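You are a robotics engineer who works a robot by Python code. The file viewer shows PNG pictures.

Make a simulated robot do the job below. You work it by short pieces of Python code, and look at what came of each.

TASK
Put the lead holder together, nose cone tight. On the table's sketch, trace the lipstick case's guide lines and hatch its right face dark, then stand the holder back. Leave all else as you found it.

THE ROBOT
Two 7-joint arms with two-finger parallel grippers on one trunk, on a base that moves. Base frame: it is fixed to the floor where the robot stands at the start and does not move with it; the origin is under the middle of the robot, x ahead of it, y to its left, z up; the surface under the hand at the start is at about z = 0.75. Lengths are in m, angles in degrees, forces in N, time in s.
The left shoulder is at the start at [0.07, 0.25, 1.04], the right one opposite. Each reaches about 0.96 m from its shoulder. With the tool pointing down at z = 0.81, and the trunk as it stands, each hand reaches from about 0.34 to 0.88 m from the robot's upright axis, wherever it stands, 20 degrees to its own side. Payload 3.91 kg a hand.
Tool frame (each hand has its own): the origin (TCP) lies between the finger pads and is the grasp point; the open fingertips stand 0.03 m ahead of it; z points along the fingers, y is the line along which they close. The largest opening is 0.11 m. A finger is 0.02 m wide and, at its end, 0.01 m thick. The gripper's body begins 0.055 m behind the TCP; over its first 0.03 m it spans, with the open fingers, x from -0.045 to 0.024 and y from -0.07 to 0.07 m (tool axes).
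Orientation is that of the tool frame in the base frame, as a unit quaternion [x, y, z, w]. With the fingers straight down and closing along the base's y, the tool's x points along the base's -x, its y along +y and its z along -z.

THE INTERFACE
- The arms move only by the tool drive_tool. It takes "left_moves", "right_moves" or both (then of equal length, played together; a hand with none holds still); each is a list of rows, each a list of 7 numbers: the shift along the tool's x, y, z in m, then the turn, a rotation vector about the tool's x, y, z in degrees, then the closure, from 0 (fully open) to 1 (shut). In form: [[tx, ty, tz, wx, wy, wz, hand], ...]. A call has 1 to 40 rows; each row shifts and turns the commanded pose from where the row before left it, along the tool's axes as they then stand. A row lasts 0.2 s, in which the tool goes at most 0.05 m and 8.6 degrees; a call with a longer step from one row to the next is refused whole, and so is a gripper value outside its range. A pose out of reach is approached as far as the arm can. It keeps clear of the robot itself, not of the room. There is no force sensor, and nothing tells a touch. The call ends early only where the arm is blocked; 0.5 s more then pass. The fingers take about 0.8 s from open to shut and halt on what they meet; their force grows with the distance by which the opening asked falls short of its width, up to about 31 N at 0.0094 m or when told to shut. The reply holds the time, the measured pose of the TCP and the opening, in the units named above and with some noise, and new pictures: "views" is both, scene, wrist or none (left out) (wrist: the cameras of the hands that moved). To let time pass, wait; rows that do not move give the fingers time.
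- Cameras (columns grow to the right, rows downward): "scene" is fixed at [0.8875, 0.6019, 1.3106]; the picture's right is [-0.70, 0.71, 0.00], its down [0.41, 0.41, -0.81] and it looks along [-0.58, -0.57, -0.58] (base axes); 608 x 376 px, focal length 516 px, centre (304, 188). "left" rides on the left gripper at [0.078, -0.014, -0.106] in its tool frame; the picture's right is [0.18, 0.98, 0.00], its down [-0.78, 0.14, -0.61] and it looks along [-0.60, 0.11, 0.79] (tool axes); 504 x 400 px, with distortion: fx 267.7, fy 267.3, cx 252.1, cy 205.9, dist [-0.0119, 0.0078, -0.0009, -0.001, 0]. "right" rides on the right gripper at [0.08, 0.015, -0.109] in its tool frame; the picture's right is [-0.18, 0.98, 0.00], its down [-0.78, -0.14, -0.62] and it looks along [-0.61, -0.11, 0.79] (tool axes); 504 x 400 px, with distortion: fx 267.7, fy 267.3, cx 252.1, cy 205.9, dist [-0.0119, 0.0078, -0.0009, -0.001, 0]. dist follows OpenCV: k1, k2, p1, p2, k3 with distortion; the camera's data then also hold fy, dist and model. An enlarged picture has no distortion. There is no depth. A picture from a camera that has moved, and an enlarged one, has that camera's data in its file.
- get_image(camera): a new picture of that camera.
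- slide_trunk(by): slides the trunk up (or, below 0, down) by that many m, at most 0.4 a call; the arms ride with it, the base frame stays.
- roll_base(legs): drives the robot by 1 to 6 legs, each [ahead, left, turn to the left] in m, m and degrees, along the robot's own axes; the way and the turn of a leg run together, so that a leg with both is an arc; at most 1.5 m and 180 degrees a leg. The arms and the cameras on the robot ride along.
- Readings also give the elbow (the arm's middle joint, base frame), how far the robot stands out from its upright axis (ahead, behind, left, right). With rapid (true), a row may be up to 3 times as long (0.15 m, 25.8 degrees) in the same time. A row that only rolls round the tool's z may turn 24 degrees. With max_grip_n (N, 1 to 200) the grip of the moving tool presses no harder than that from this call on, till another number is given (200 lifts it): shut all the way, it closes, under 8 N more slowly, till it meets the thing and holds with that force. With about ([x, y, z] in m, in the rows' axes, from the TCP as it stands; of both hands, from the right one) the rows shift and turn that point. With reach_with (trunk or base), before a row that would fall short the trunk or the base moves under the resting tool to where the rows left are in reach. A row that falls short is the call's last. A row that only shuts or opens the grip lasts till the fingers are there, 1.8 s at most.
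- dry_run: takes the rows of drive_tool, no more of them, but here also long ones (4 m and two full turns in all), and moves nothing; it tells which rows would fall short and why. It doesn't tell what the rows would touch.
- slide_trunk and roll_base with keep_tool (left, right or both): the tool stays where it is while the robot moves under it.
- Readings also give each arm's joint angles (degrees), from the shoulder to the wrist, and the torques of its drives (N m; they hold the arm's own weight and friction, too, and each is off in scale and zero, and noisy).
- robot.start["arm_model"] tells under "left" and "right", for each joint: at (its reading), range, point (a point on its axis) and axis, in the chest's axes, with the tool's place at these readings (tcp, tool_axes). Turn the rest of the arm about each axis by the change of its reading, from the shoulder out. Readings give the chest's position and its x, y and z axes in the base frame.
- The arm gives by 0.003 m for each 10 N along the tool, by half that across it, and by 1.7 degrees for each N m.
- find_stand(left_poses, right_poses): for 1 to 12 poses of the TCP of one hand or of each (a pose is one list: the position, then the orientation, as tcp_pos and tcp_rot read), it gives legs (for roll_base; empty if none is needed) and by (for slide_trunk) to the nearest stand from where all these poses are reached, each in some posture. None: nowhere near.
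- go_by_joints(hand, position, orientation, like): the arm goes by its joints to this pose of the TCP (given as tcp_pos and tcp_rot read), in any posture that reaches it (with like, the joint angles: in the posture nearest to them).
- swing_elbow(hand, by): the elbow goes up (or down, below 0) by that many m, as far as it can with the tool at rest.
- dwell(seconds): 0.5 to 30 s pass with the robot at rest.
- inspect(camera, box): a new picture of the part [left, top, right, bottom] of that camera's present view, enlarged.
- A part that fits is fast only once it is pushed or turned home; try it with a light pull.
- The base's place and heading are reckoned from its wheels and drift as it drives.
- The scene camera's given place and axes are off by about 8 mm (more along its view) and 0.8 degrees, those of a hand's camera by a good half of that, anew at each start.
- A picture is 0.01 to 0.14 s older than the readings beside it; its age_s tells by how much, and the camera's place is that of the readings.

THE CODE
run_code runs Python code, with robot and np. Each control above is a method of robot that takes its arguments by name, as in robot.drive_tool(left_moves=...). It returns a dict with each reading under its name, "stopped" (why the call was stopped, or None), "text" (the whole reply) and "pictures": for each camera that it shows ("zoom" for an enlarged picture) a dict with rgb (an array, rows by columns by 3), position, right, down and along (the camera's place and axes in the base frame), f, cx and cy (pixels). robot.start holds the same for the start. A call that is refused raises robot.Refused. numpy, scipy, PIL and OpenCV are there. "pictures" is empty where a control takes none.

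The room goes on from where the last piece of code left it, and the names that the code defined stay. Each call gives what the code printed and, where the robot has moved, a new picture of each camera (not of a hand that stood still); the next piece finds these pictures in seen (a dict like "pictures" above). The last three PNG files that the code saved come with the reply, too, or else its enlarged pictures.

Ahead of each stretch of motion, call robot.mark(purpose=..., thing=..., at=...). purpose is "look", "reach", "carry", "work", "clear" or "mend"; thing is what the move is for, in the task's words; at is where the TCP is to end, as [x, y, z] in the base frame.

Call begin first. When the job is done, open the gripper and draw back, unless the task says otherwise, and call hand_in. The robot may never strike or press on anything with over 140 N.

Request:
begin()

```text
The code runs in /workdir/runs/start0.
time_s: 0.0
left_tcp_pos: [0.5194, 0.4508, 0.9564]
left_tcp_rot: [0.001, 1.0, 0.0, 0.0]
left_gripper_width: 0.1097
left_joint angles: [67.5, 68.3, -44.9, 105.2, 87.9, -115.2, 33.2]
left_joint torques: [15.87, 6.19, 9.32, 1.15, 0.11, -0.09, -0.09]
left_elbow: [0.2265, 0.6148, 0.9898]
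right_tcp_pos: [0.5801, 0.0078, 1.012]
right_tcp_rot: [0.0, 1.0, -0.001, 0.0]
right_gripper_width: 0.1098
right_joint angles: [89.6, 11.3, -64.5, 86.2, 87.6, -115.3, 74.3]
right_joint torques: [24.16, -0.45, 9.52, -1.94, 0.21, 0.14, -0.08]
right_elbow: [0.4656, -0.3109, 1.0457]
trunk travel left (down, up): [-0.475, 0.465]
robot x, y, heading: [-0.0009, 0.0027, 0.1]
stands out: [0.629, 0.29, 0.699, 0.388]
chest position: [0.003, 0.0016, 1.0398]
chest axes: [[1.0, 0.0, -0.0039], [0.0, 1.0, -0.0016], [0.0039, 0.0016, 1.0]]
at 0 s; pictures: scene, right, left
```

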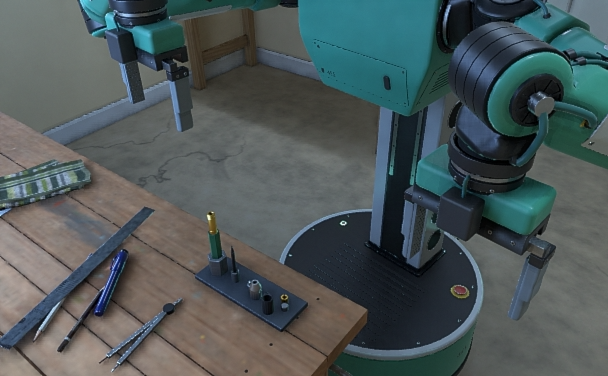

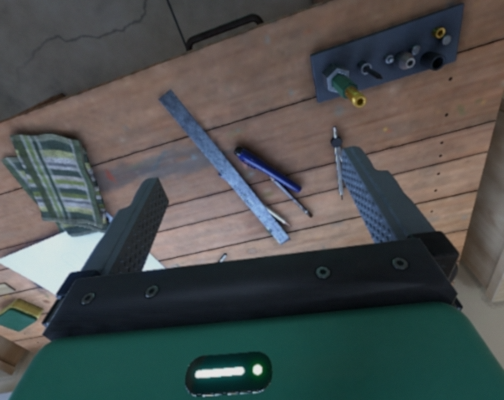

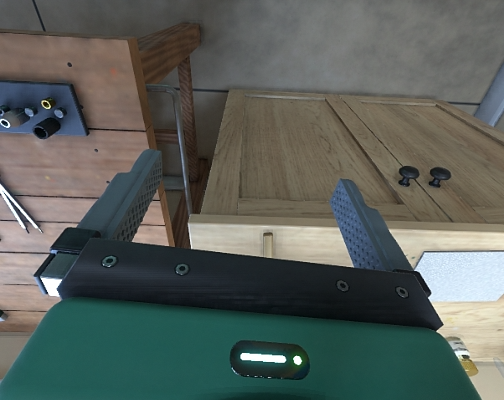

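```python
import numpy as np, cv2, json
from PIL import Image
print(robot.start.keys())
for k,v in robot.start['pictures'].items():
    print(k, {a:(b if a!='rgb' else b.shape) for a,b in v.items()})
print(robot.start['arm_model'])
def save(p,name):
    Image.fromarray(np.asarray(p['rgb']).astype(np.uint8)).save(name)
r=robot.inspect(camera='scene',box=[180,195,320,340]); print(r['text']); z1=r['pictures']['zoom']; save(z1,'z1.png')
r=robot.inspect(camera='right',box=[300,0,480,130]); z2=r['pictures']['zoom']; save(z2,'z2.png')
r=robot.inspect(camera='left',box=[0,60,110,160]); z3=r['pictures']['zoom']; save(z3,'z3.png')
print({a:(b if a!='rgb' else b.shape) for a,b in z1.items()})
```

```text
dict_keys(['stopped', 'text', 'time_s', 'left_tcp_pos', 'left_tcp_rot', 'left_gripper_width', 'left_joint angles', 'left_joint torques', 'left_elbow', 'right_tcp_pos', 'right_tcp_rot', 'right_gripper_width', 'right_joint angles', 'right_joint torques', 'right_elbow', 'trunk travel left (down, up)', 'robot x, y, heading', 'stands out', 'chest position', 'chest axes', 'pictures', 'arm_model'])
scene {'position': array([0.8875, 0.6019, 1.3106]), 'right': array([-0.7028,  0.7114,  0.    ]), 'down': array([ 0.4141,  0.4091, -0.8131]), 'along': array([-0.5784, -0.5715, -0.5821]), 'f': 516.5, 'cx': 304.0, 'cy': 188.0, 'age_s': 0.038, 'rgb': (376, 608, 3)}
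right {'position': array([0.5   , 0.022 , 1.1203]), 'right': array([ 0.1776,  0.9841, -0.0013]), 'down': array([ 0.7767, -0.1394,  0.6142]), 'along': array([ 0.6043, -0.1101, -0.7891]), 'f': 267.7, 'cx': 252.1, 'cy': 205.9, 'fy': 267.3, 'dist': array([-0.0119,  0.0078, -0.0009, -0.001 ,  0.    ]), 'model': 'radial', 'age_s': 0.015, 'rgb': (400, 504, 3)}
left {'position': array([0.4424, 0.4366, 1.0618]), 'right': array([-1.791e-01,  9.839e-01,  8.000e-04]), 'down': array([0.7765, 0.1409, 0.6142]), 'along': array([ 0.6041,  0.1107, -0.7892]), 'f': 267.7, 'cx': 252.1, 'cy': 205.9, 'fy': 267.3, 'dist': array([-0.0119,  0.0078, -0.0009, -0.001 ,  0.    ]), 'model': 'radial', 'age_s': 0.034, 'rgb': (400, 504, 3)}
{'left': {'at': [67.53, 68.28, -44.87, 105.15, 87.87, -115.19, 33.15], 'range': [[-66.0, 170.0], [-23.0, 147.0], [-147.0, 147.0], [2.0, 144.0], [-164.0, 164.0], [-115.0, 115.0], [-172.0, 172.0]], 'point': [[0.0659, 0.1727, 0.0009], [0.0659, 0.2483, 0.001], [0.107, 0.3598, -0.0156], [0.2204, 0.6147, -0.0463], [0.321, 0.5726, 0.004], [0.5109, 0.448, 0.1121], [0.5113, 0.4481, 0.0571]], 'axis': [[0.0, -1.0, -0.0016], [0.3785, -0.0015, 0.9256], [-0.3425, -0.9292, 0.1385], [0.3423, -0.2608, -0.9027], [-0.755, 0.4956, -0.4295], [-0.5462, -0.8376, -0.0063], [-0.007, -0.003, 1.0]], 'slides': [False, False, False, False, False, False, False], 'tcp': [0.5123, 0.4485, -0.0779], 'tool_axes': [[-1.0, -0.0008, -0.007], [-0.0008, 1.0, 0.003], [0.007, 0.003, -1.0]]}, 'right': {'at': [89.61, 11.29, -64.5, 86.18, 87.6, -115.29, 74.25], 'range': [[-66.0, 170.0], [-23.0, 147.0], [-147.0, 147.0], [2.0, 144.0], [-164.0, 164.0], [-115.0, 115.0], [-172.0, 172.0]], 'point': [[0.0659, -0.1761, 0.0003], [0.0659, -0.2517, 0.0002], [0.1836, -0.2752, -0.0002], [0.4618, -0.3123, 0.0075], [0.5098, -0.2145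, 0.0578], [0.571, 0.0043, 0.1661], [0.5713, 0.0044, 0.1111]], 'axis': [[0.0, -1.0, -0.0016], [-0.003, 0.0016, -1.0], [0.9807, -0.1957, -0.0032], [-0.0816, -0.4237, 0.9021], [0.2429, 0.8694, 0.4303], [0.9624, -0.2717, 0.0058], [0.0065, 0.0017, -1.0]], 'slides': [False, False, False, False, False, False, False], 'tcp': [0.5722, 0.0046, -0.0239], 'tool_axes': [[-1.0, 0.0004, -0.0065], [0.0003, 1.0, 0.0018], [0.0065, 0.0017, -1.0]]}}
2.59 times; it has an f, cx and cy of its own
{'position': array([0.8875, 0.6019, 1.3106]), 'right': array([-0.7028,  0.7114,  0.    ]), 'down': array([ 0.4141,  0.4091, -0.8131]), 'along': array([-0.5784, -0.5715, -0.5821]), 'f': 1339.4, 'cx': 444.0, 'cy': -18.2, 'age_s': 0.038, 'rgb': (376, 608, 3)}
at 0 s; pictures: z1.png, z2.png, z3.png
```

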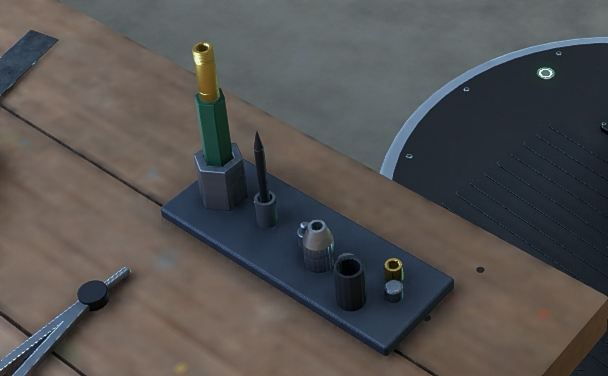

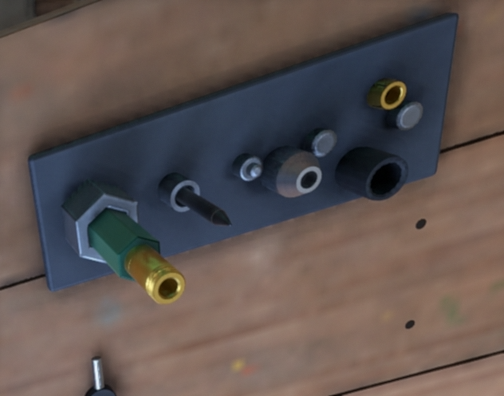

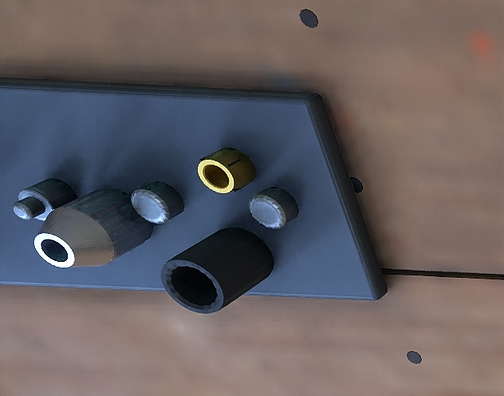

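```python
def zoom(cam,box,name,up=2):
    r=robot.inspect(camera=cam,box=box); z=r['pictures']['zoom']
    im=Image.fromarray(np.asarray(z['rgb']).astype(np.uint8))
    if up!=1: im=im.resize((im.width*up,im.height*up),Image.LANCZOS)
    im.save(name); print(r['text'])
    return z
za=zoom('scene',[235,262,315,322],'z1.png')
zb=zoom('scene',[185,203,265,290],'z2.png')
zc=zoom('right',[378,18,462,85],'z3.png')
```

```text
6.27 times; it has an f, cx and cy of its own
4.32 times; it has an f, cx and cy of its own
5.88 times; it has an f, cx and cy of its own
at 0 s; pictures: z1.png, z2.png, z3.png
```

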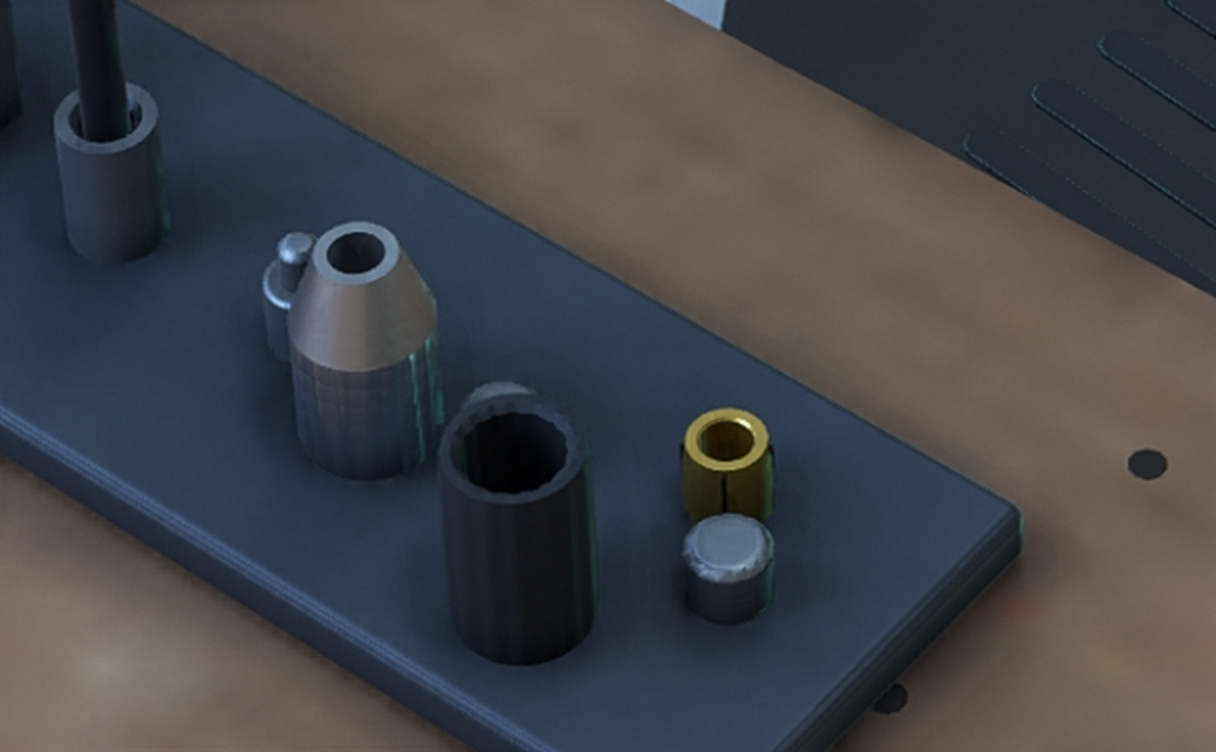

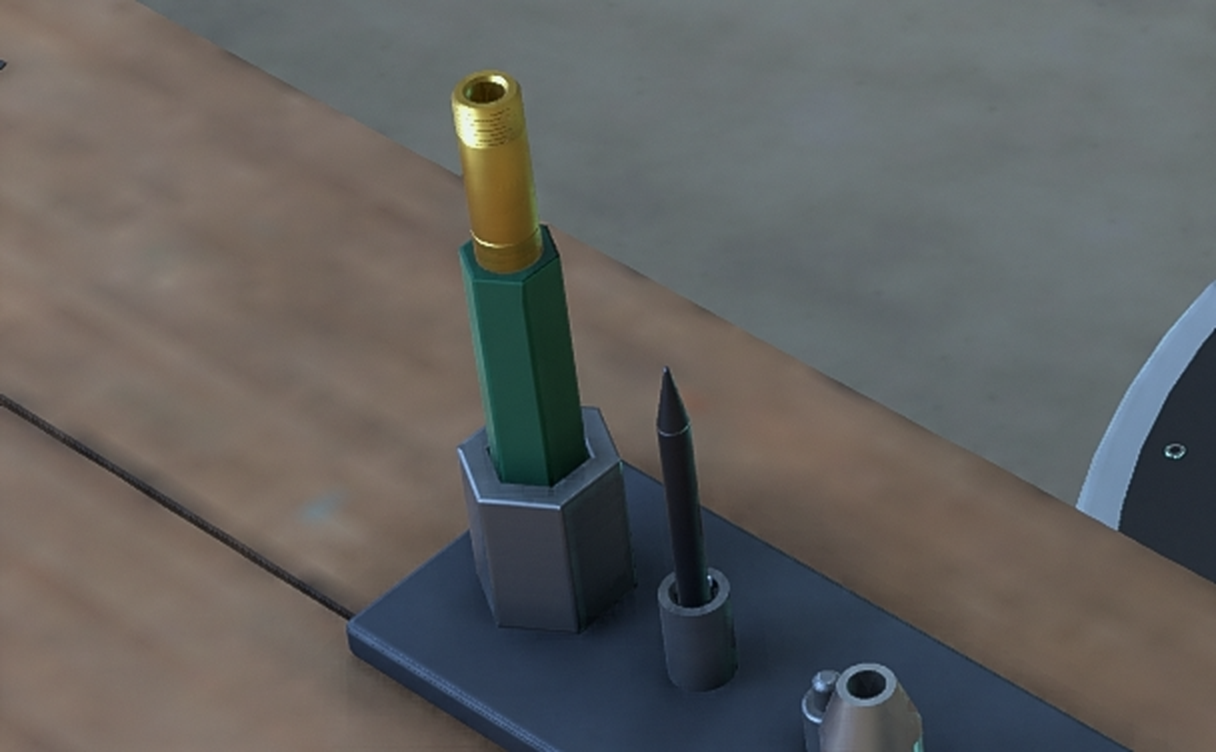

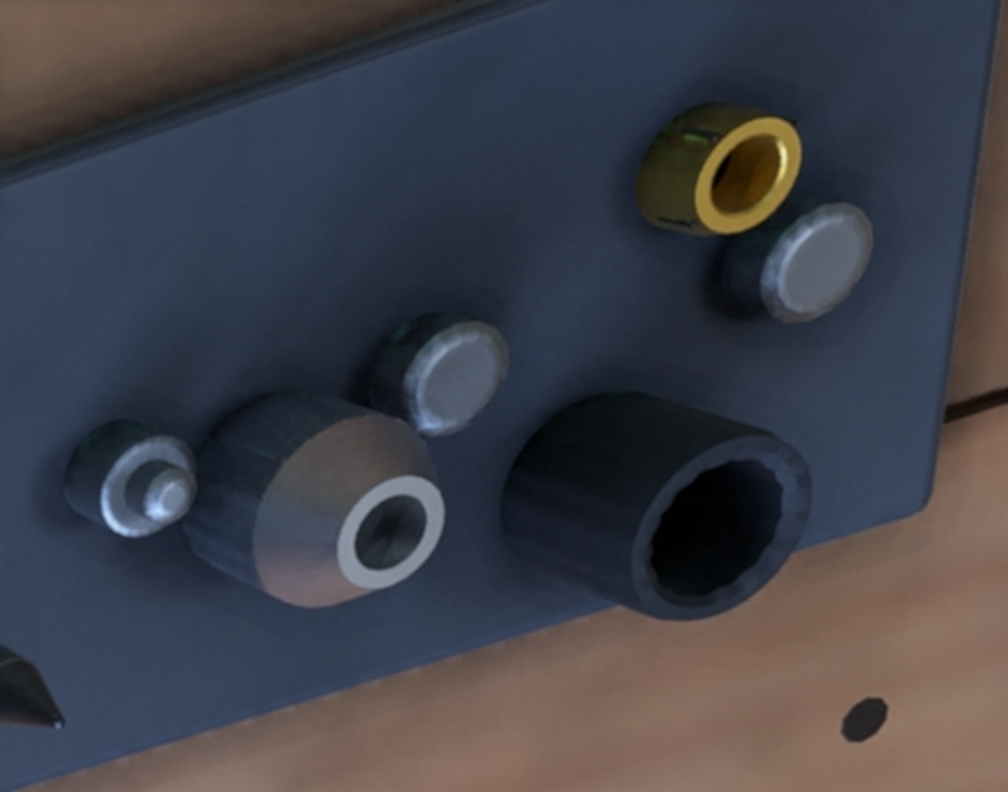

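```python
zd=zoom('right',[0,200,200,380],'z1.png')
ze=zoom('scene',[0,140,200,376],'z2.png')
zf=zoom('left',[340,220,504,400],'z3.png')
```

```text
2.18 times; it has an f, cx and cy of its own
1.59 times; it has an f, cx and cy of its own
2.18 times; it has an f, cx and cy of its own
at 0 s; pictures: z1.png, z2.png, z3.png
```

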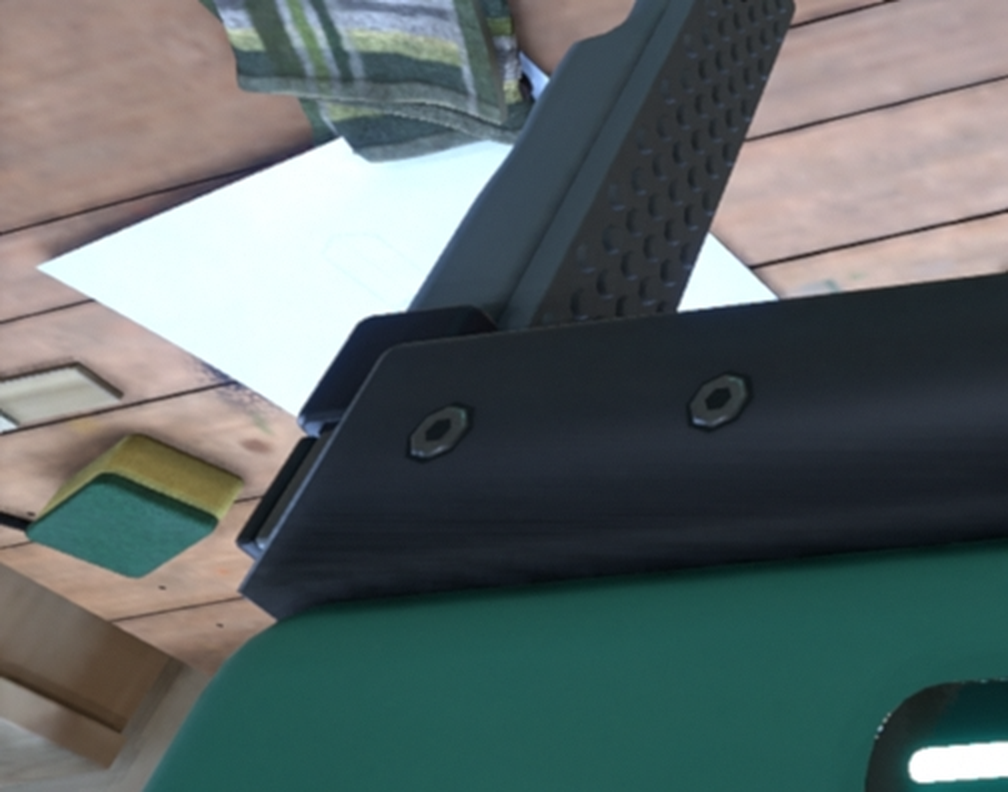

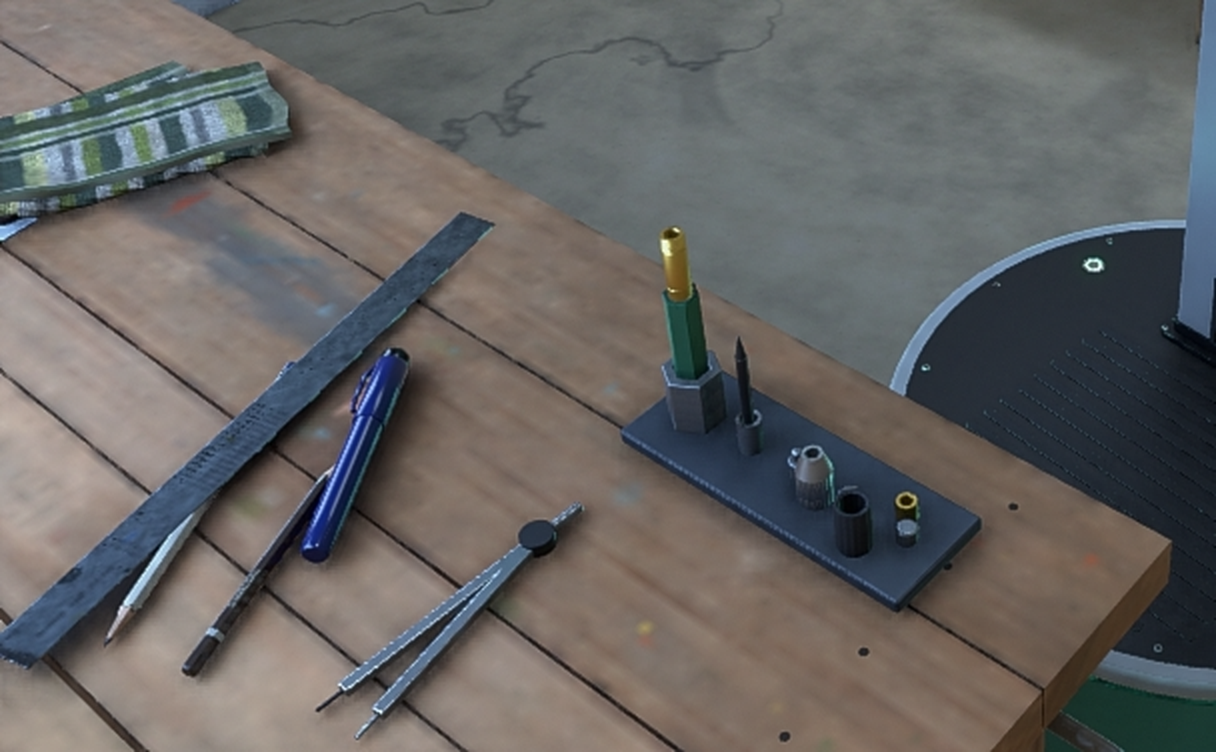

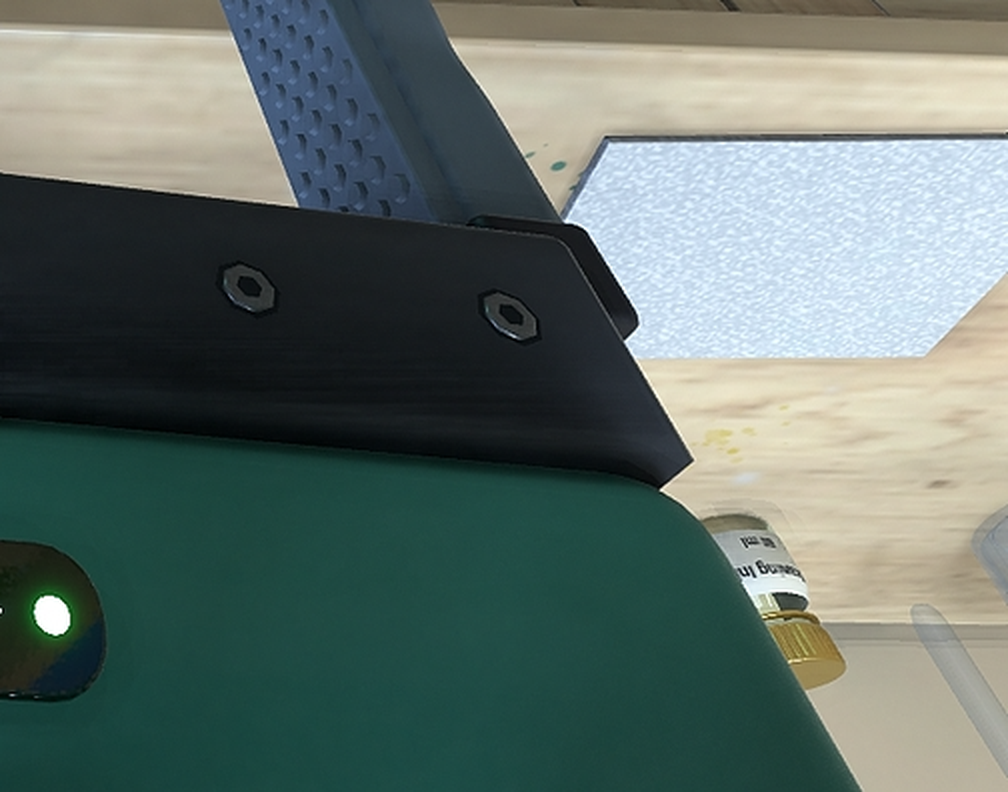

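```python
from scipy.spatial.transform import Rotation as Rot
from scipy.optimize import least_squares
np.set_printoptions(precision=4,suppress=True,linewidth=160)
def ray(p,u,v):
    if 'dist' in p and p['dist'] is not None:
        K=np.array([[p['f'],0,p['cx']],[0,p.get('fy',p['f']),p['cy']],[0,0,1.]])
        x,y=cv2.undistortPoints(np.array([[[u,v]]],float),K,np.array(p['dist'],float))[0,0]
    else:
        x,y=(u-p['cx'])/p['f'],(v-p['cy'])/p['f']
    d=x*np.array(p['right'])+y*np.array(p['down'])+np.array(p['along'])
    return np.array(p['position'],float),d/np.linalg.norm(d)
def onz(p,u,v,z):
    o,d=ray(p,u,v); return o+d*(z-o[2])/d[2]
def tri(rays):
    A=np.zeros((3,3));b=np.zeros(3)
    for o,d in rays:
        M=np.eye(3)-np.outer(d,d);A+=M;b+=M@o
    X=np.linalg.solve(A,b)
    return X,[round(1000*np.linalg.norm(np.cross(X-o,d)),2) for o,d in rays]
def proj(p,X):
    q=np.array(X)-p['position']; z=q@p['along']
    return np.array([p['cx']+p['f']*(q@p['right'])/z,p['cy']+p['f']*(q@p['down'])/z])
zg=zoom('left',[0,75,84,142],'z1.png')
zh=zoom('right',[305,50,389,117],'z2.png')
print({a:(b if a!='rgb' else b.shape) for a,b in zg.items()})
for n,(a,b,c) in dict(collet=((726,439),(748,175),(217,176)),cone=((355,252),(391,532),(54,249)),sleeve=((512,447),(722,526),(192,286)),peg=((728,542),(818,262),(267,212))).items():
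    R=[ray(za,a[0]/2,a[1]/2),ray(zc,b[0]/2,b[1]/2),ray(z3,*c)]
    print(n,tri(R),tri(R[1:]),tri(R[:2]))
print('barrel',tri([ray(zb,486/2,89/2),ray(z2,168,287)]))
print('lead',tri([ray(zb,667/2,368/2),ray(z2,230,224)]))
P=robot.start['pictures']
for u,v in [(0,260),(61,232),(165,268),(106,218)]: print(onz(P['right'],u,v,0.75))
print(onz(zd,350/2,255/2,0.75))
```

```text
5.88 times; it has an f, cx and cy of its own
5.86 times; it has an f, cx and cy of its own
{'position': array([0.4424, 0.4366, 1.0618]), 'right': array([-0.1791,  0.9839,  0.0008]), 'down': array([0.7765, 0.1409, 0.6142]), 'along': array([ 0.6041,  0.1107, -0.7892]), 'f': 1572.8, 'cx': 1487.6, 'cy': 770.7, 'age_s': 0.034, 'rgb': (396, 504, 3)}
collet (array([0.5645, 0.2319, 0.7681]), [np.float64(10.44), np.float64(8.55), np.float64(7.25)]) (array([0.5717, 0.2291, 0.7588]), [np.float64(3.09), np.float64(3.09)]) (array([0.5603, 0.2287, 0.7668]), [np.float64(8.47), np.float64(8.47)])
cone (array([0.5853, 0.1951, 0.7859]), [np.float64(10.32), np.float64(8.51), np.float64(7.33)]) (array([0.593 , 0.1919, 0.7768]), [np.float64(2.85), np.float64(2.85)]) (array([0.5811, 0.1915, 0.7855]), [np.float64(8.33), np.float64(8.33)])
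sleeve (array([0.5909, 0.2274, 0.784 ]), [np.float64(10.09), np.float64(8.57), np.float64(6.97)]) (array([0.5986, 0.2247, 0.775 ]), [np.float64(2.81), np.float64(2.81)]) (array([0.5869, 0.2238, 0.7831]), [np.float64(8.31), np.float64(8.31)])
peg (array([0.5735, 0.2416, 0.7662]), [np.float64(10.43), np.float64(8.71), np.float64(7.17)]) (array([0.5809, 0.239 , 0.7567]), [np.float64(3.03), np.float64(3.03)]) (array([0.5693, 0.2383, 0.7648]), [np.float64(8.55), np.float64(8.55)])
barrel (array([0.5852, 0.111 , 0.8664]), [np.float64(7.84), np.float64(7.84)])
lead (array([0.5809, 0.1459, 0.8252]), [np.float64(8.14), np.float64(8.14)])
[ 0.8325 -0.5742  0.75  ]
[ 0.7817 -0.3992  0.75  ]
[ 0.9171 -0.2436  0.75  ]
[ 0.7643 -0.2966  0.75  ]
[ 0.8518 -0.4317  0.75  ]
at 0 s; pictures: z1.png, z2.png
```

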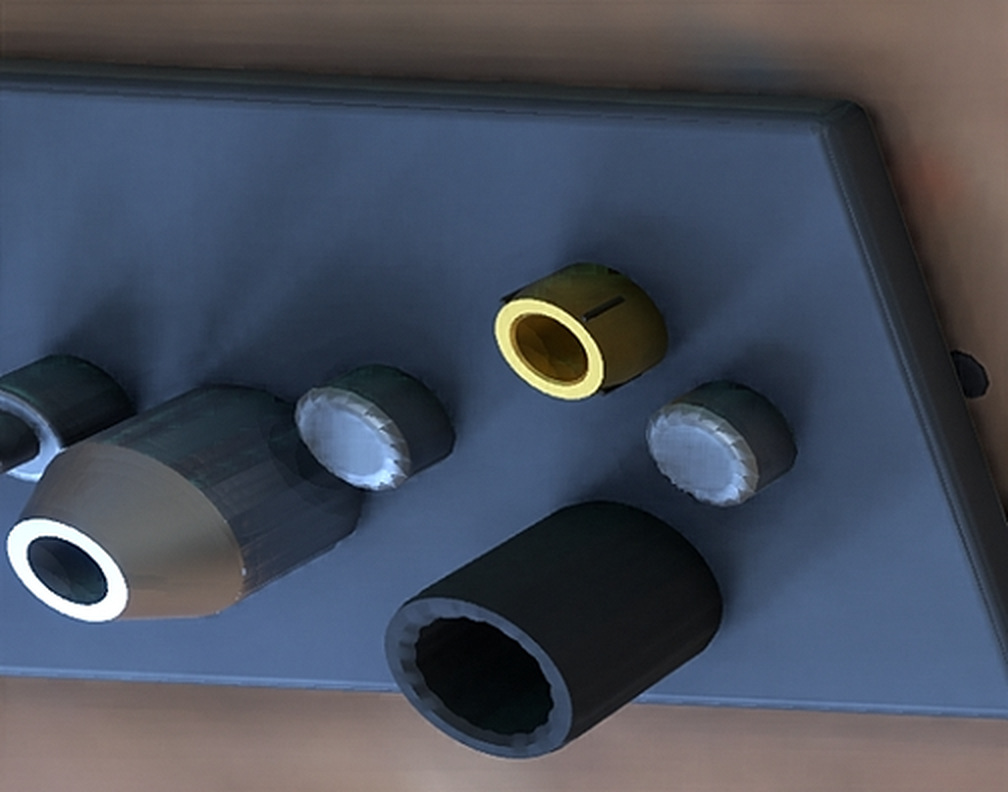

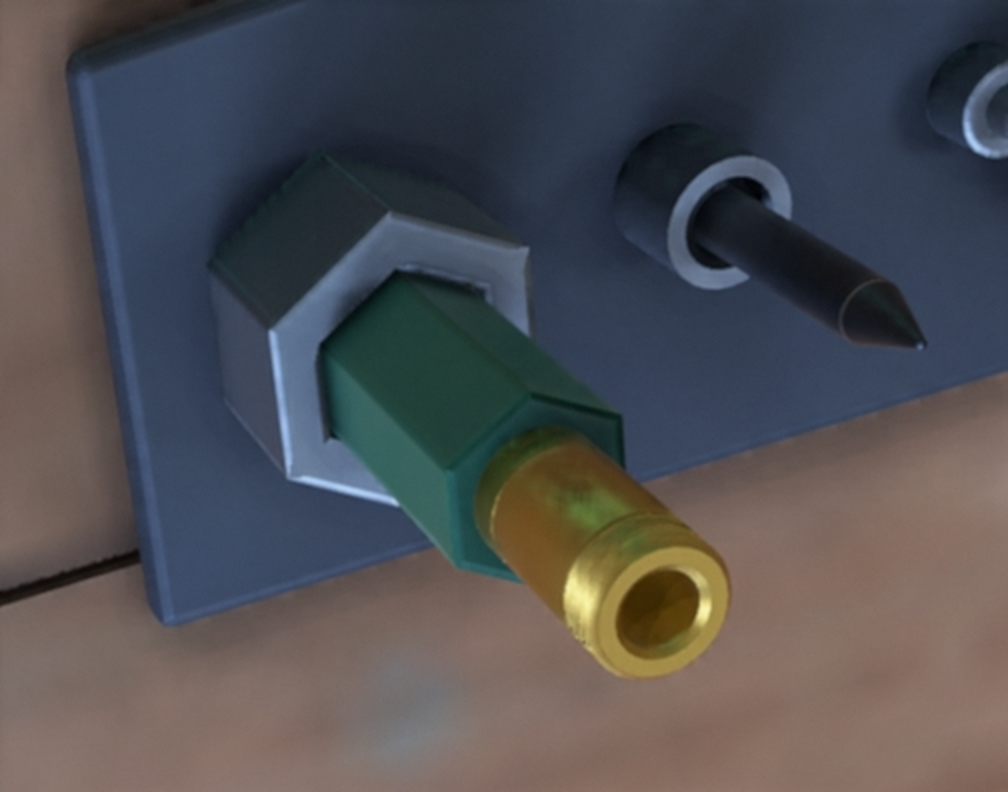

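```python
for i in range(4):
    r=robot.get_image(camera='left'); p=r['pictures']['left']; print(p['position'],p['right'],p['along'],p['age_s'])
print(r.keys()); print(r['text'])
# rough layout by the right camera
for n,(u,v) in dict(edge1=(0,122),edge2=(330,3)).items(): print(n,onz(P['right'],u,v,0.75))
for n,(u,v) in dict(edge1=(0,33),corner=(133,38),side=(160,200)).items(): print('L',n,onz(P['left'],u,v,0.75))
V=[onz(zh,u/2,v/2,0.785) for u,v in [(390,212),(528,248),(272,332),(290,478)]]
print(np.array(V)); 
for a,b in [(0,1),(2,0),(2,3)]:
    d=V[b]-V[a]; print(np.linalg.norm(d),np.degrees(np.arctan2(d[1],d[0])))
V=[onz(zh,u/2,v/2,0.835) for u,v in [(533,397),(620,415),(452,470),(458,567)]]
print(np.array(V)); 
for a,b in [(0,1),(2,0),(2,3)]:
    d=V[b]-V[a]; print(np.linalg.norm(d),np.degrees(np.arctan2(d[1],d[0])))
for u,v in [(30,158),(50,291),(458,14),(438,174)]: print(onz(z2,u,v,0.757))
zi=zoom('right',[60,160,200,290],'z1.png'); zj=zoom('right',[320,130,470,270],'z2.png'); zk=zoom('left',[60,130,200,270],'z3.png')
```

```text
[0.4424 0.4366 1.0618] [-0.1791  0.9839  0.0008] [ 0.6041  0.1107 -0.7892] 0.034
[0.4424 0.4366 1.0618] [-0.1791  0.9839  0.0008] [ 0.6041  0.1107 -0.7892] 0.034
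[0.4424 0.4366 1.0618] [-0.1791  0.9839  0.0008] [ 0.6041  0.1107 -0.7892] 0.034
[0.4424 0.4366 1.0618] [-0.1791  0.9839  0.0008] [ 0.6041  0.1107 -0.7892] 0.034
dict_keys(['stopped', 'text', 'taken', 'pictures'])
taken
edge1 [ 0.5731 -0.3533  0.75  ]
edge2 [0.5192 0.1057 0.75  ]
L edge1 [0.5137 0.1988 0.75  ]
L corner [0.4942 0.3263 0.75  ]
L side [0.6943 0.3469 0.75  ]
[[0.5785 0.1058 0.785 ]
 [0.5841 0.1191 0.785 ]
 [0.5873 0.0946 0.785 ]
 [0.6015 0.0963 0.785 ]]
0.014367240705314538 67.08580302389937
0.01432144295762338 128.0525428492719
0.014271948901982547 6.831667259770367
[[0.5834 0.1055 0.835 ]
 [0.5862 0.1129 0.835 ]
 [0.5882 0.0989 0.835 ]
 [0.5965 0.0996 0.835 ]]
0.00785760857303595 69.29077658646418
0.00814448875703316 125.85222574219193
0.008338642157392223 5.0875438077405
[0.5653 0.0811 0.757 ]
[0.6232 0.088  0.757 ]
[0.5452 0.2471 0.757 ]
[0.603  0.2553 0.757 ]
3.03 times; it has an f, cx and cy of its own
2.80 times; it has an f, cx and cy of its own
2.81 times; it has an f, cx and cy of its own
at 0 s; pictures: z1.png, z2.png, z3.png
```

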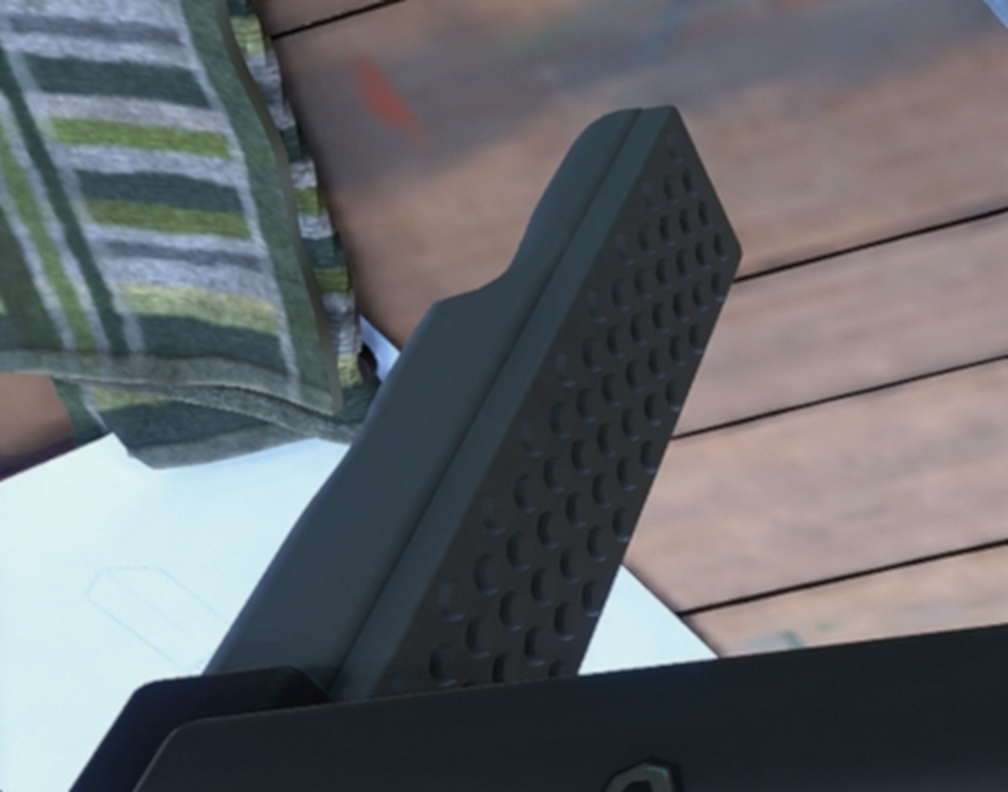

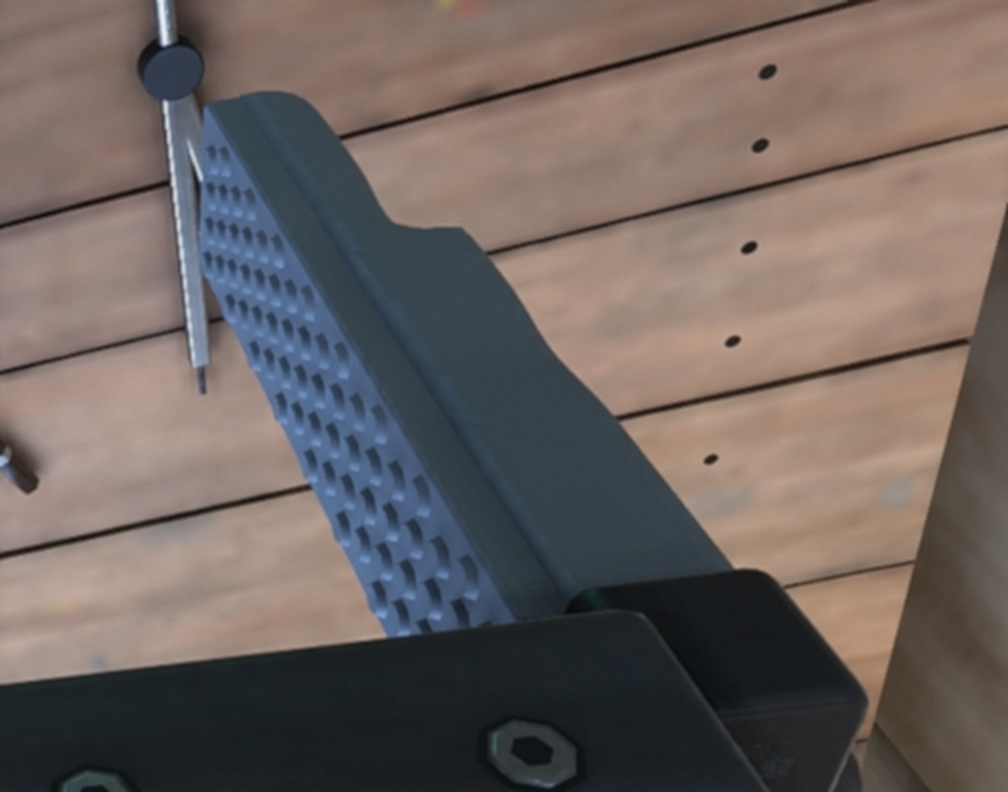

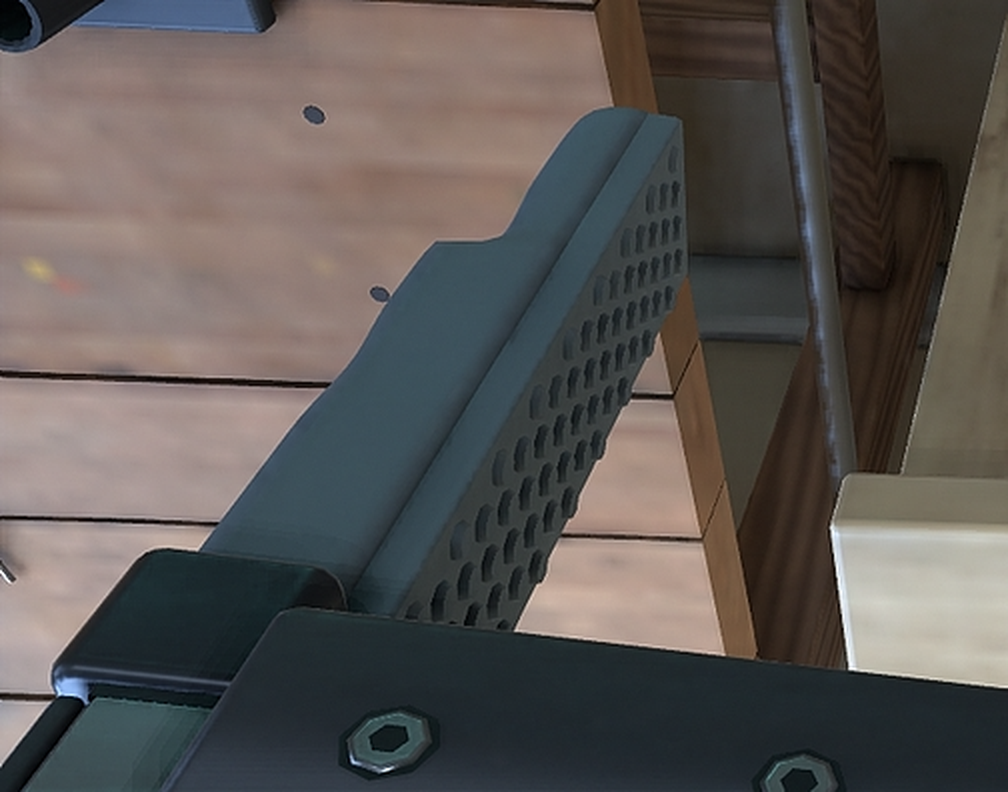

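```python
S=robot.start
print(S['left_tcp_rot'],S['right_tcp_rot'],S['left_tcp_pos'],S['chest axes'])
f1=zoom('left',[110,135,194,202],'z1.png'); f2=zoom('left',[310,165,394,232],'z2.png')
for u,v in [(45,140),(170,95),(250,62),(320,80)]: print('wall',onz(P['scene'],u,v,0.0))
def FK(hand,q):
    m=S['arm_model'][hand]; R=np.eye(3); t=np.zeros(3); pts=[];axs=[]
    for i in range(7):
        a=np.array(m['axis'][i]); a/=np.linalg.norm(a); p=np.array(m['point'][i])
        pts.append(R@p+t); axs.append(R@a)
        Ri=Rot.from_rotvec(a*np.radians(q[i]-m['at'][i])).as_matrix()
        t=R@(p-Ri@p)+t; R=R@Ri
    return R@np.array(m['tcp'])+t, R@np.array(m['tool_axes']).T, np.array(pts),np.array(axs)
print(FK('left',S['left_joint angles'])[:2])
print(S['text'])
```

```text
[0.001, 1.0, 0.0, 0.0] [0.0, 1.0, -0.001, 0.0] [0.5194, 0.4508, 0.9564] [[1.0, 0.0, -0.0039], [0.0, 1.0, -0.0016], [0.0039, 0.0016, 1.0]]
5.89 times; it has an f, cx and cy of its own
5.88 times; it has an f, cx and cy of its own
wall [ 0.2032 -1.8982  0.    ]
wall [-0.5282 -1.894   0.    ]
wall [-1.182  -1.9448  0.    ]
wall [-1.2967 -1.4177  0.    ]
(array([ 0.512 ,  0.4484, -0.0783]), array([[-1.    , -0.0009,  0.0058],
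       [-0.0009,  1.    ,  0.0033],
       [-0.0058,  0.0033, -1.    ]]))
time_s: 0.0
left_tcp_pos: [0.5194, 0.4508, 0.9564]
left_tcp_rot: [0.001, 1.0, 0.0, 0.0]
left_gripper_width: 0.1097
left_joint angles: [67.5, 68.3, -44.9, 105.2, 87.9, -115.2, 33.2]
left_joint torques: [15.87, 6.19, 9.32, 1.15, 0.11, -0.09, -0.09]
left_elbow: [0.2265, 0.6148, 0.9898]
right_tcp_pos: [0.5801, 0.0078, 1.012]
right_tcp_rot: [0.0, 1.0, -0.001, 0.0]
right_gripper_width: 0.1098
right_joint angles: [89.6, 11.3, -64.5, 86.2, 87.6, -115.3, 74.3]
right_joint torques: [24.16, -0.45, 9.52, -1.94, 0.21, 0.14, -0.08]
right_elbow: [0.4656, -0.3109, 1.0457]
trunk travel left (down, up): [-0.475, 0.465]
robot x, y, heading: [-0.0009, 0.0027, 0.1]
stands out: [0.629, 0.29, 0.699, 0.388]
chest position: [0.003, 0.0016, 1.0398]
chest axes: [[1.0, 0.0, -0.0039], [0.0, 1.0, -0.0016], [0.0039, 0.0016, 1.0]]
at 0 s; pictures: z1.png, z2.png
```

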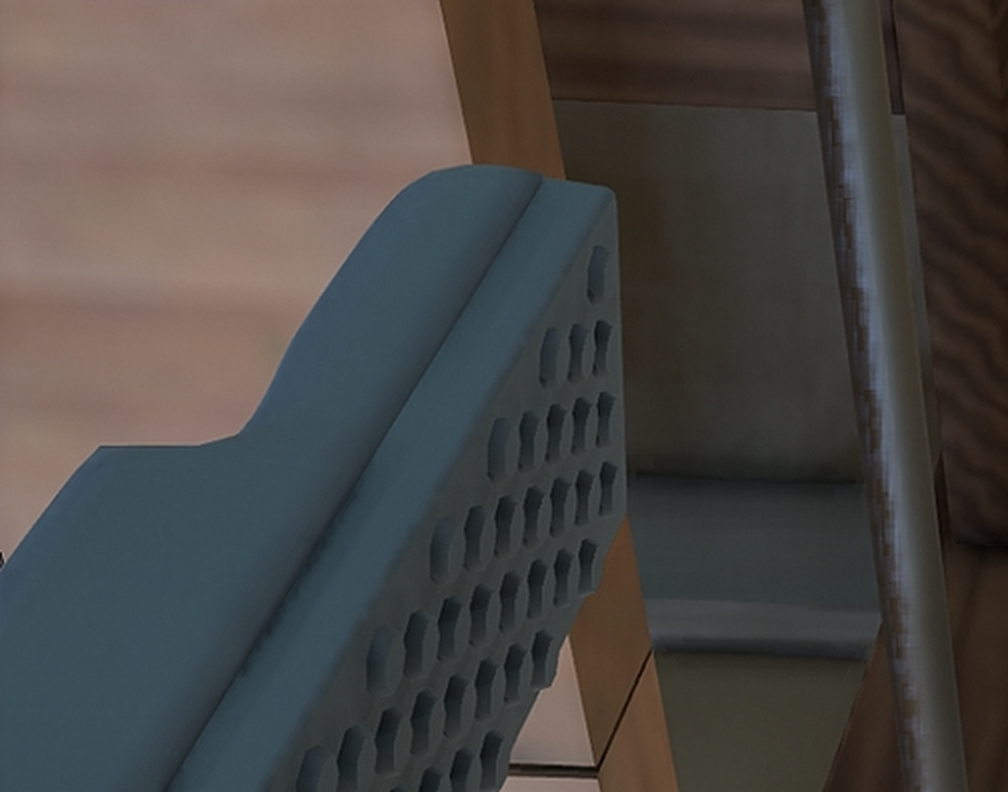

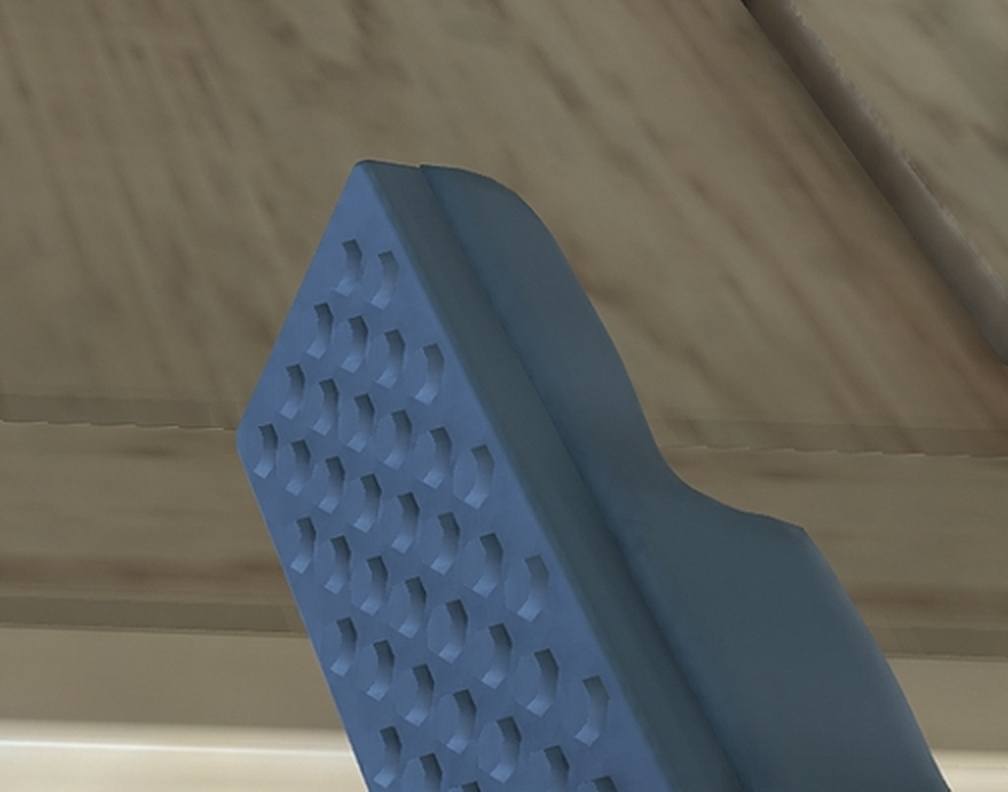

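```python
def Rcam(p):
    M=np.array([p['right'],p['down'],p['along']],float).T
    U,_,Vt=np.linalg.svd(M); return U@Vt
def pose(r,h): return np.array(r[h+'_tcp_pos'],float),Rot.from_quat(r[h+'_tcp_rot']).as_matrix()
MOUNT={}
for h,t in (('left',[0.078,-0.014,-0.106]),('right',[0.080,0.015,-0.109])):
    p,R=pose(S,h); MOUNT[h]=(np.array(t),R.T@Rcam(P[h]))
CAL={c:np.zeros(6) for c in ('left','right','scene')}
def nrm(p,u,v):
    if p.get('dist') is not None:
        K=np.array([[p['f'],0,p['cx']],[0,p.get('fy',p['f']),p['cy']],[0,0,1.]])
        return cv2.undistortPoints(np.array([[[u,v]]],float),K,np.array(p['dist'],float))[0,0]
    return np.array([(u-p['cx'])/p['f'],(v-p['cy'])/p['f']])
def corr(t,R,c): return t+R@c[3:], R@Rot.from_rotvec(c[:3]).as_matrix()
OBS=[]   # (cam, viewid, t, R, xy, name, sigma)
TOBS=[]  # (cam, xy, Xtool, sigma)
def obs(cam,view,p,name,u,v,s=2,sig=0.0008):
    OBS.append((cam,view,np.array(p['position'],float),Rcam(p),nrm(p,u/s,v/s),name,sig))
def tobs(cam,p,X,u,v,s=2,sig=0.002):
    TOBS.append((cam,nrm(p,u/s,v/s),np.array(X,float),sig))
w=0.055
tobs('left',f1,[.01,-w,.03],616,184);tobs('left',f1,[-.01,-w,.03],628,515);tobs('left',f2,[.01,w,.03],358,157);tobs('left',f2,[-.01,w,.03],235,437)
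tobs('right',zi,[.01,-w,.03],676,104);tobs('right',zi,[-.01,-w,.03],743,256);tobs('right',zj,[.01,w,.03],205,102);tobs('right',zj,[-.01,w,.03],203,272)
for n,a,b,c in [('collet',(726,439),(748,175),(549,348)),('cone',(355,252),(391,532),(68,569)),('sleeve',(512,447),(722,526),(478,677)),('pegA',(728,542),(818,262),(699,453)),('pegB',None,(459,376),(350,438))]:
    if a: obs('scene','s',za,n,*a)
    obs('right','r0',zc,n,*b); obs('left','l0',zg,n,*c)
obs('scene','s',zb,'barrel',486,89); obs('right','r0',zh,'barrel',661,612)
obs('scene','s',zb,'lead',667,368); obs('right','r0',zh,'lead',922,346)
obs('scene','s',za,'lsock',106,118); obs('right','r0',zh,'lsock',730,222)
obs('scene','s',zb,'hexA',560,505); obs('scene','s',zb,'hexB',478,500);obs('scene','s',zb,'hexC',458,447);obs('scene','s',zb,'hexD',597,407)
OBS=OBS[:-4]
obs('scene','s',za,'nail1',1147,464); obs('left','l0',z3,'nail1',309,18,s=1,sig=0.0012)
obs('scene','s',z1,'nail3',0,0); OBS.pop()
obs('scene','s',ze,'nail3',863,652,sig=0.0015); obs('left','l0',z3,'nail3',414,357,s=1,sig=0.0012); obs('right','r0',z2,'nail3',421,224,s=1,sig=0.0012)
obs('scene','s',ze,'nail4',784,737,sig=0.0015); obs('left','l0',zk,'nail4',314,115,sig=0.0012); obs('right','r0',z2,'nail4',409,324,s=1,sig=0.0012)
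PTS={}; VOFF={}
def ba(verbose=True,vs=(0.0003,0.0006)):
    names=sorted({o[5] for o in OBS}); views=sorted({o[1] for o in OBS if o[0]!='scene'})
    cams=['left','right','scene']
    x0=list(np.concatenate([CAL[c] for c in cams]))
    for n in names:
        if n in PTS: x0+=list(PTS[n])
        else:
            rs=[(o[2],o[3]@np.r_[o[4],1]/np.linalg.norm(np.r_[o[4],1])) for o in OBS if o[5]==n]
            x0+=list(tri(rs)[0]) if len(rs)>1 else list(rs[0][0]+rs[0][1]*0.2)
    x0+=[0]*6*len(views); x0=np.array(x0); nv=18+3*len(names)
    def res(x,det=False):
        C={c:x[6*i:6*i+6] for i,c in enumerate(cams)}; X={n:x[18+3*i:21+3*i] for i,n in enumerate(names)}
        Vv={v:x[nv+6*i:nv+6*i+6] for i,v in enumerate(views)}
        CR={c:Rot.from_rotvec(C[c][:3]).as_matrix() for c in cams}; VR={v:Rot.from_rotvec(Vv[v][:3]).as_matrix() for v in views}
        r=[];D=[]
        for cam,v,t,R,xy,n,s in OBS:
            t2=t+R@C[cam][3:];R2=R@CR[cam]
            if v in Vv: t2=t2+Vv[v][3:];R2=VR[v]@R2
            q=R2.T@(X[n]-t2); e=q[:2]/q[2]-xy; r+=list(e/s); D.append((v,n,1000*e*q[2]))
        for cam,xy,Xt,s in TOBS:
            t,R=MOUNT[cam]; t2=t+R@C[cam][3:];R2=R@CR[cam]; q=R2.T@(Xt-t2); e=q[:2]/q[2]-xy; r+=list(e/s); D.append((cam,'tool',1000*e*q[2]))
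        for c in cams:
            k=1 if c=='scene' else 0.55
            r+=list(C[c][:3]/(np.radians(0.8)*k))+list(C[c][3:]/(np.array([.008,.008,.014])*k))
        for v in views: r+=list(Vv[v][:3]/vs[1])+list(Vv[v][3:]/vs[0])
        if 'EXTRA' in globals(): r+=EXTRA(X)
        if det: return C,X,Vv,D
        return np.array(r)
    sol=least_squares(res,x0,x_scale=0.001,loss='soft_l1',f_scale=2.0)
    C,X,Vv,D=res(sol.x,True); CAL.update(C); PTS.update(X); VOFF.update(Vv)
    cov=np.linalg.pinv(sol.jac.T@sol.jac); sd=np.sqrt(np.diag(cov))
    if verbose:
        for c in cams: print(c,np.degrees(C[c][:3]).round(2),(1000*C[c][3:]).round(2))
        for i,n in enumerate(names): print(n,X[n],(1000*sd[18+3*i:21+3*i]).round(2))
        print('worst',[(v,n,e.round(2).tolist()) for v,n,e in sorted(D,key=lambda d:-np.linalg.norm(d[2]))[:8]])
        print('views',{v:(np.degrees(Vv[v][:3]).round(2).tolist(),(1000*Vv[v][3:]).round(2).tolist()) for v in views})
def EXTRA(X):
    r=[]
    for a in ('nail1','nail4'): r.append((X[a][2]-X['nail3'][2])/0.0002)
    r.append((X['pegA'][2]-X['pegB'][2])/0.0002)
    return r
ba()
```

```text
left [0.25 0.11 0.59] [ -0.55  -2.91 -12.5 ]
right [ 0.04 -0.98 -0.27] [ 3.84 -3.72 -2.57]
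scene [-0.45 -0.28  0.68] [-8.9   1.74  1.49]
barrel [0.5897 0.1081 0.8603] [1.19 0.89 2.43]
collet [0.5643 0.224  0.7593] [1.43 1.24 2.68]
cone [0.5852 0.187  0.7785] [1.4  1.21 2.54]
lead [0.5853 0.1423 0.8187] [1.25 1.05 2.48]
lsock [0.585  0.1418 0.7674] [1.38 1.22 2.79]
nail1 [0.522  0.2493 0.7408] [1.37 1.35 3.15]
nail3 [0.6241 0.2593 0.7409] [1.85 1.35 3.15]
nail4 [0.6666 0.2594 0.741 ] [3.58 3.82 3.16]
pegA [0.5736 0.2338 0.7571] [1.48 1.25 2.74]
pegB [0.5774 0.2012 0.7572] [1.48 1.27 2.74]
sleeve [0.5912 0.2195 0.7758] [1.46 1.23 2.58]
worst [('l0', 'nail4', [7.03, 38.29]), ('s', 'nail4', [-0.09, -7.03]), ('r0', 'nail4', [-4.49, -4.42]), ('s', 'nail3', [-0.26, 1.3]), ('l0', 'nail3', [-0.57, -0.32]), ('r0', 'nail3', [0.56, 0.32]), ('right', 'tool', [0.33, 0.38]), ('left', 'tool', [-0.29, 0.36])]
views {'l0': ([0.0, 0.01, -0.0], [-0.13, -0.02, -0.01]), 'r0': ([0.0, -0.0, -0.01], [0.12, 0.02, 0.01])}
at 0 s; pictures: none, as the robot has not moved
```

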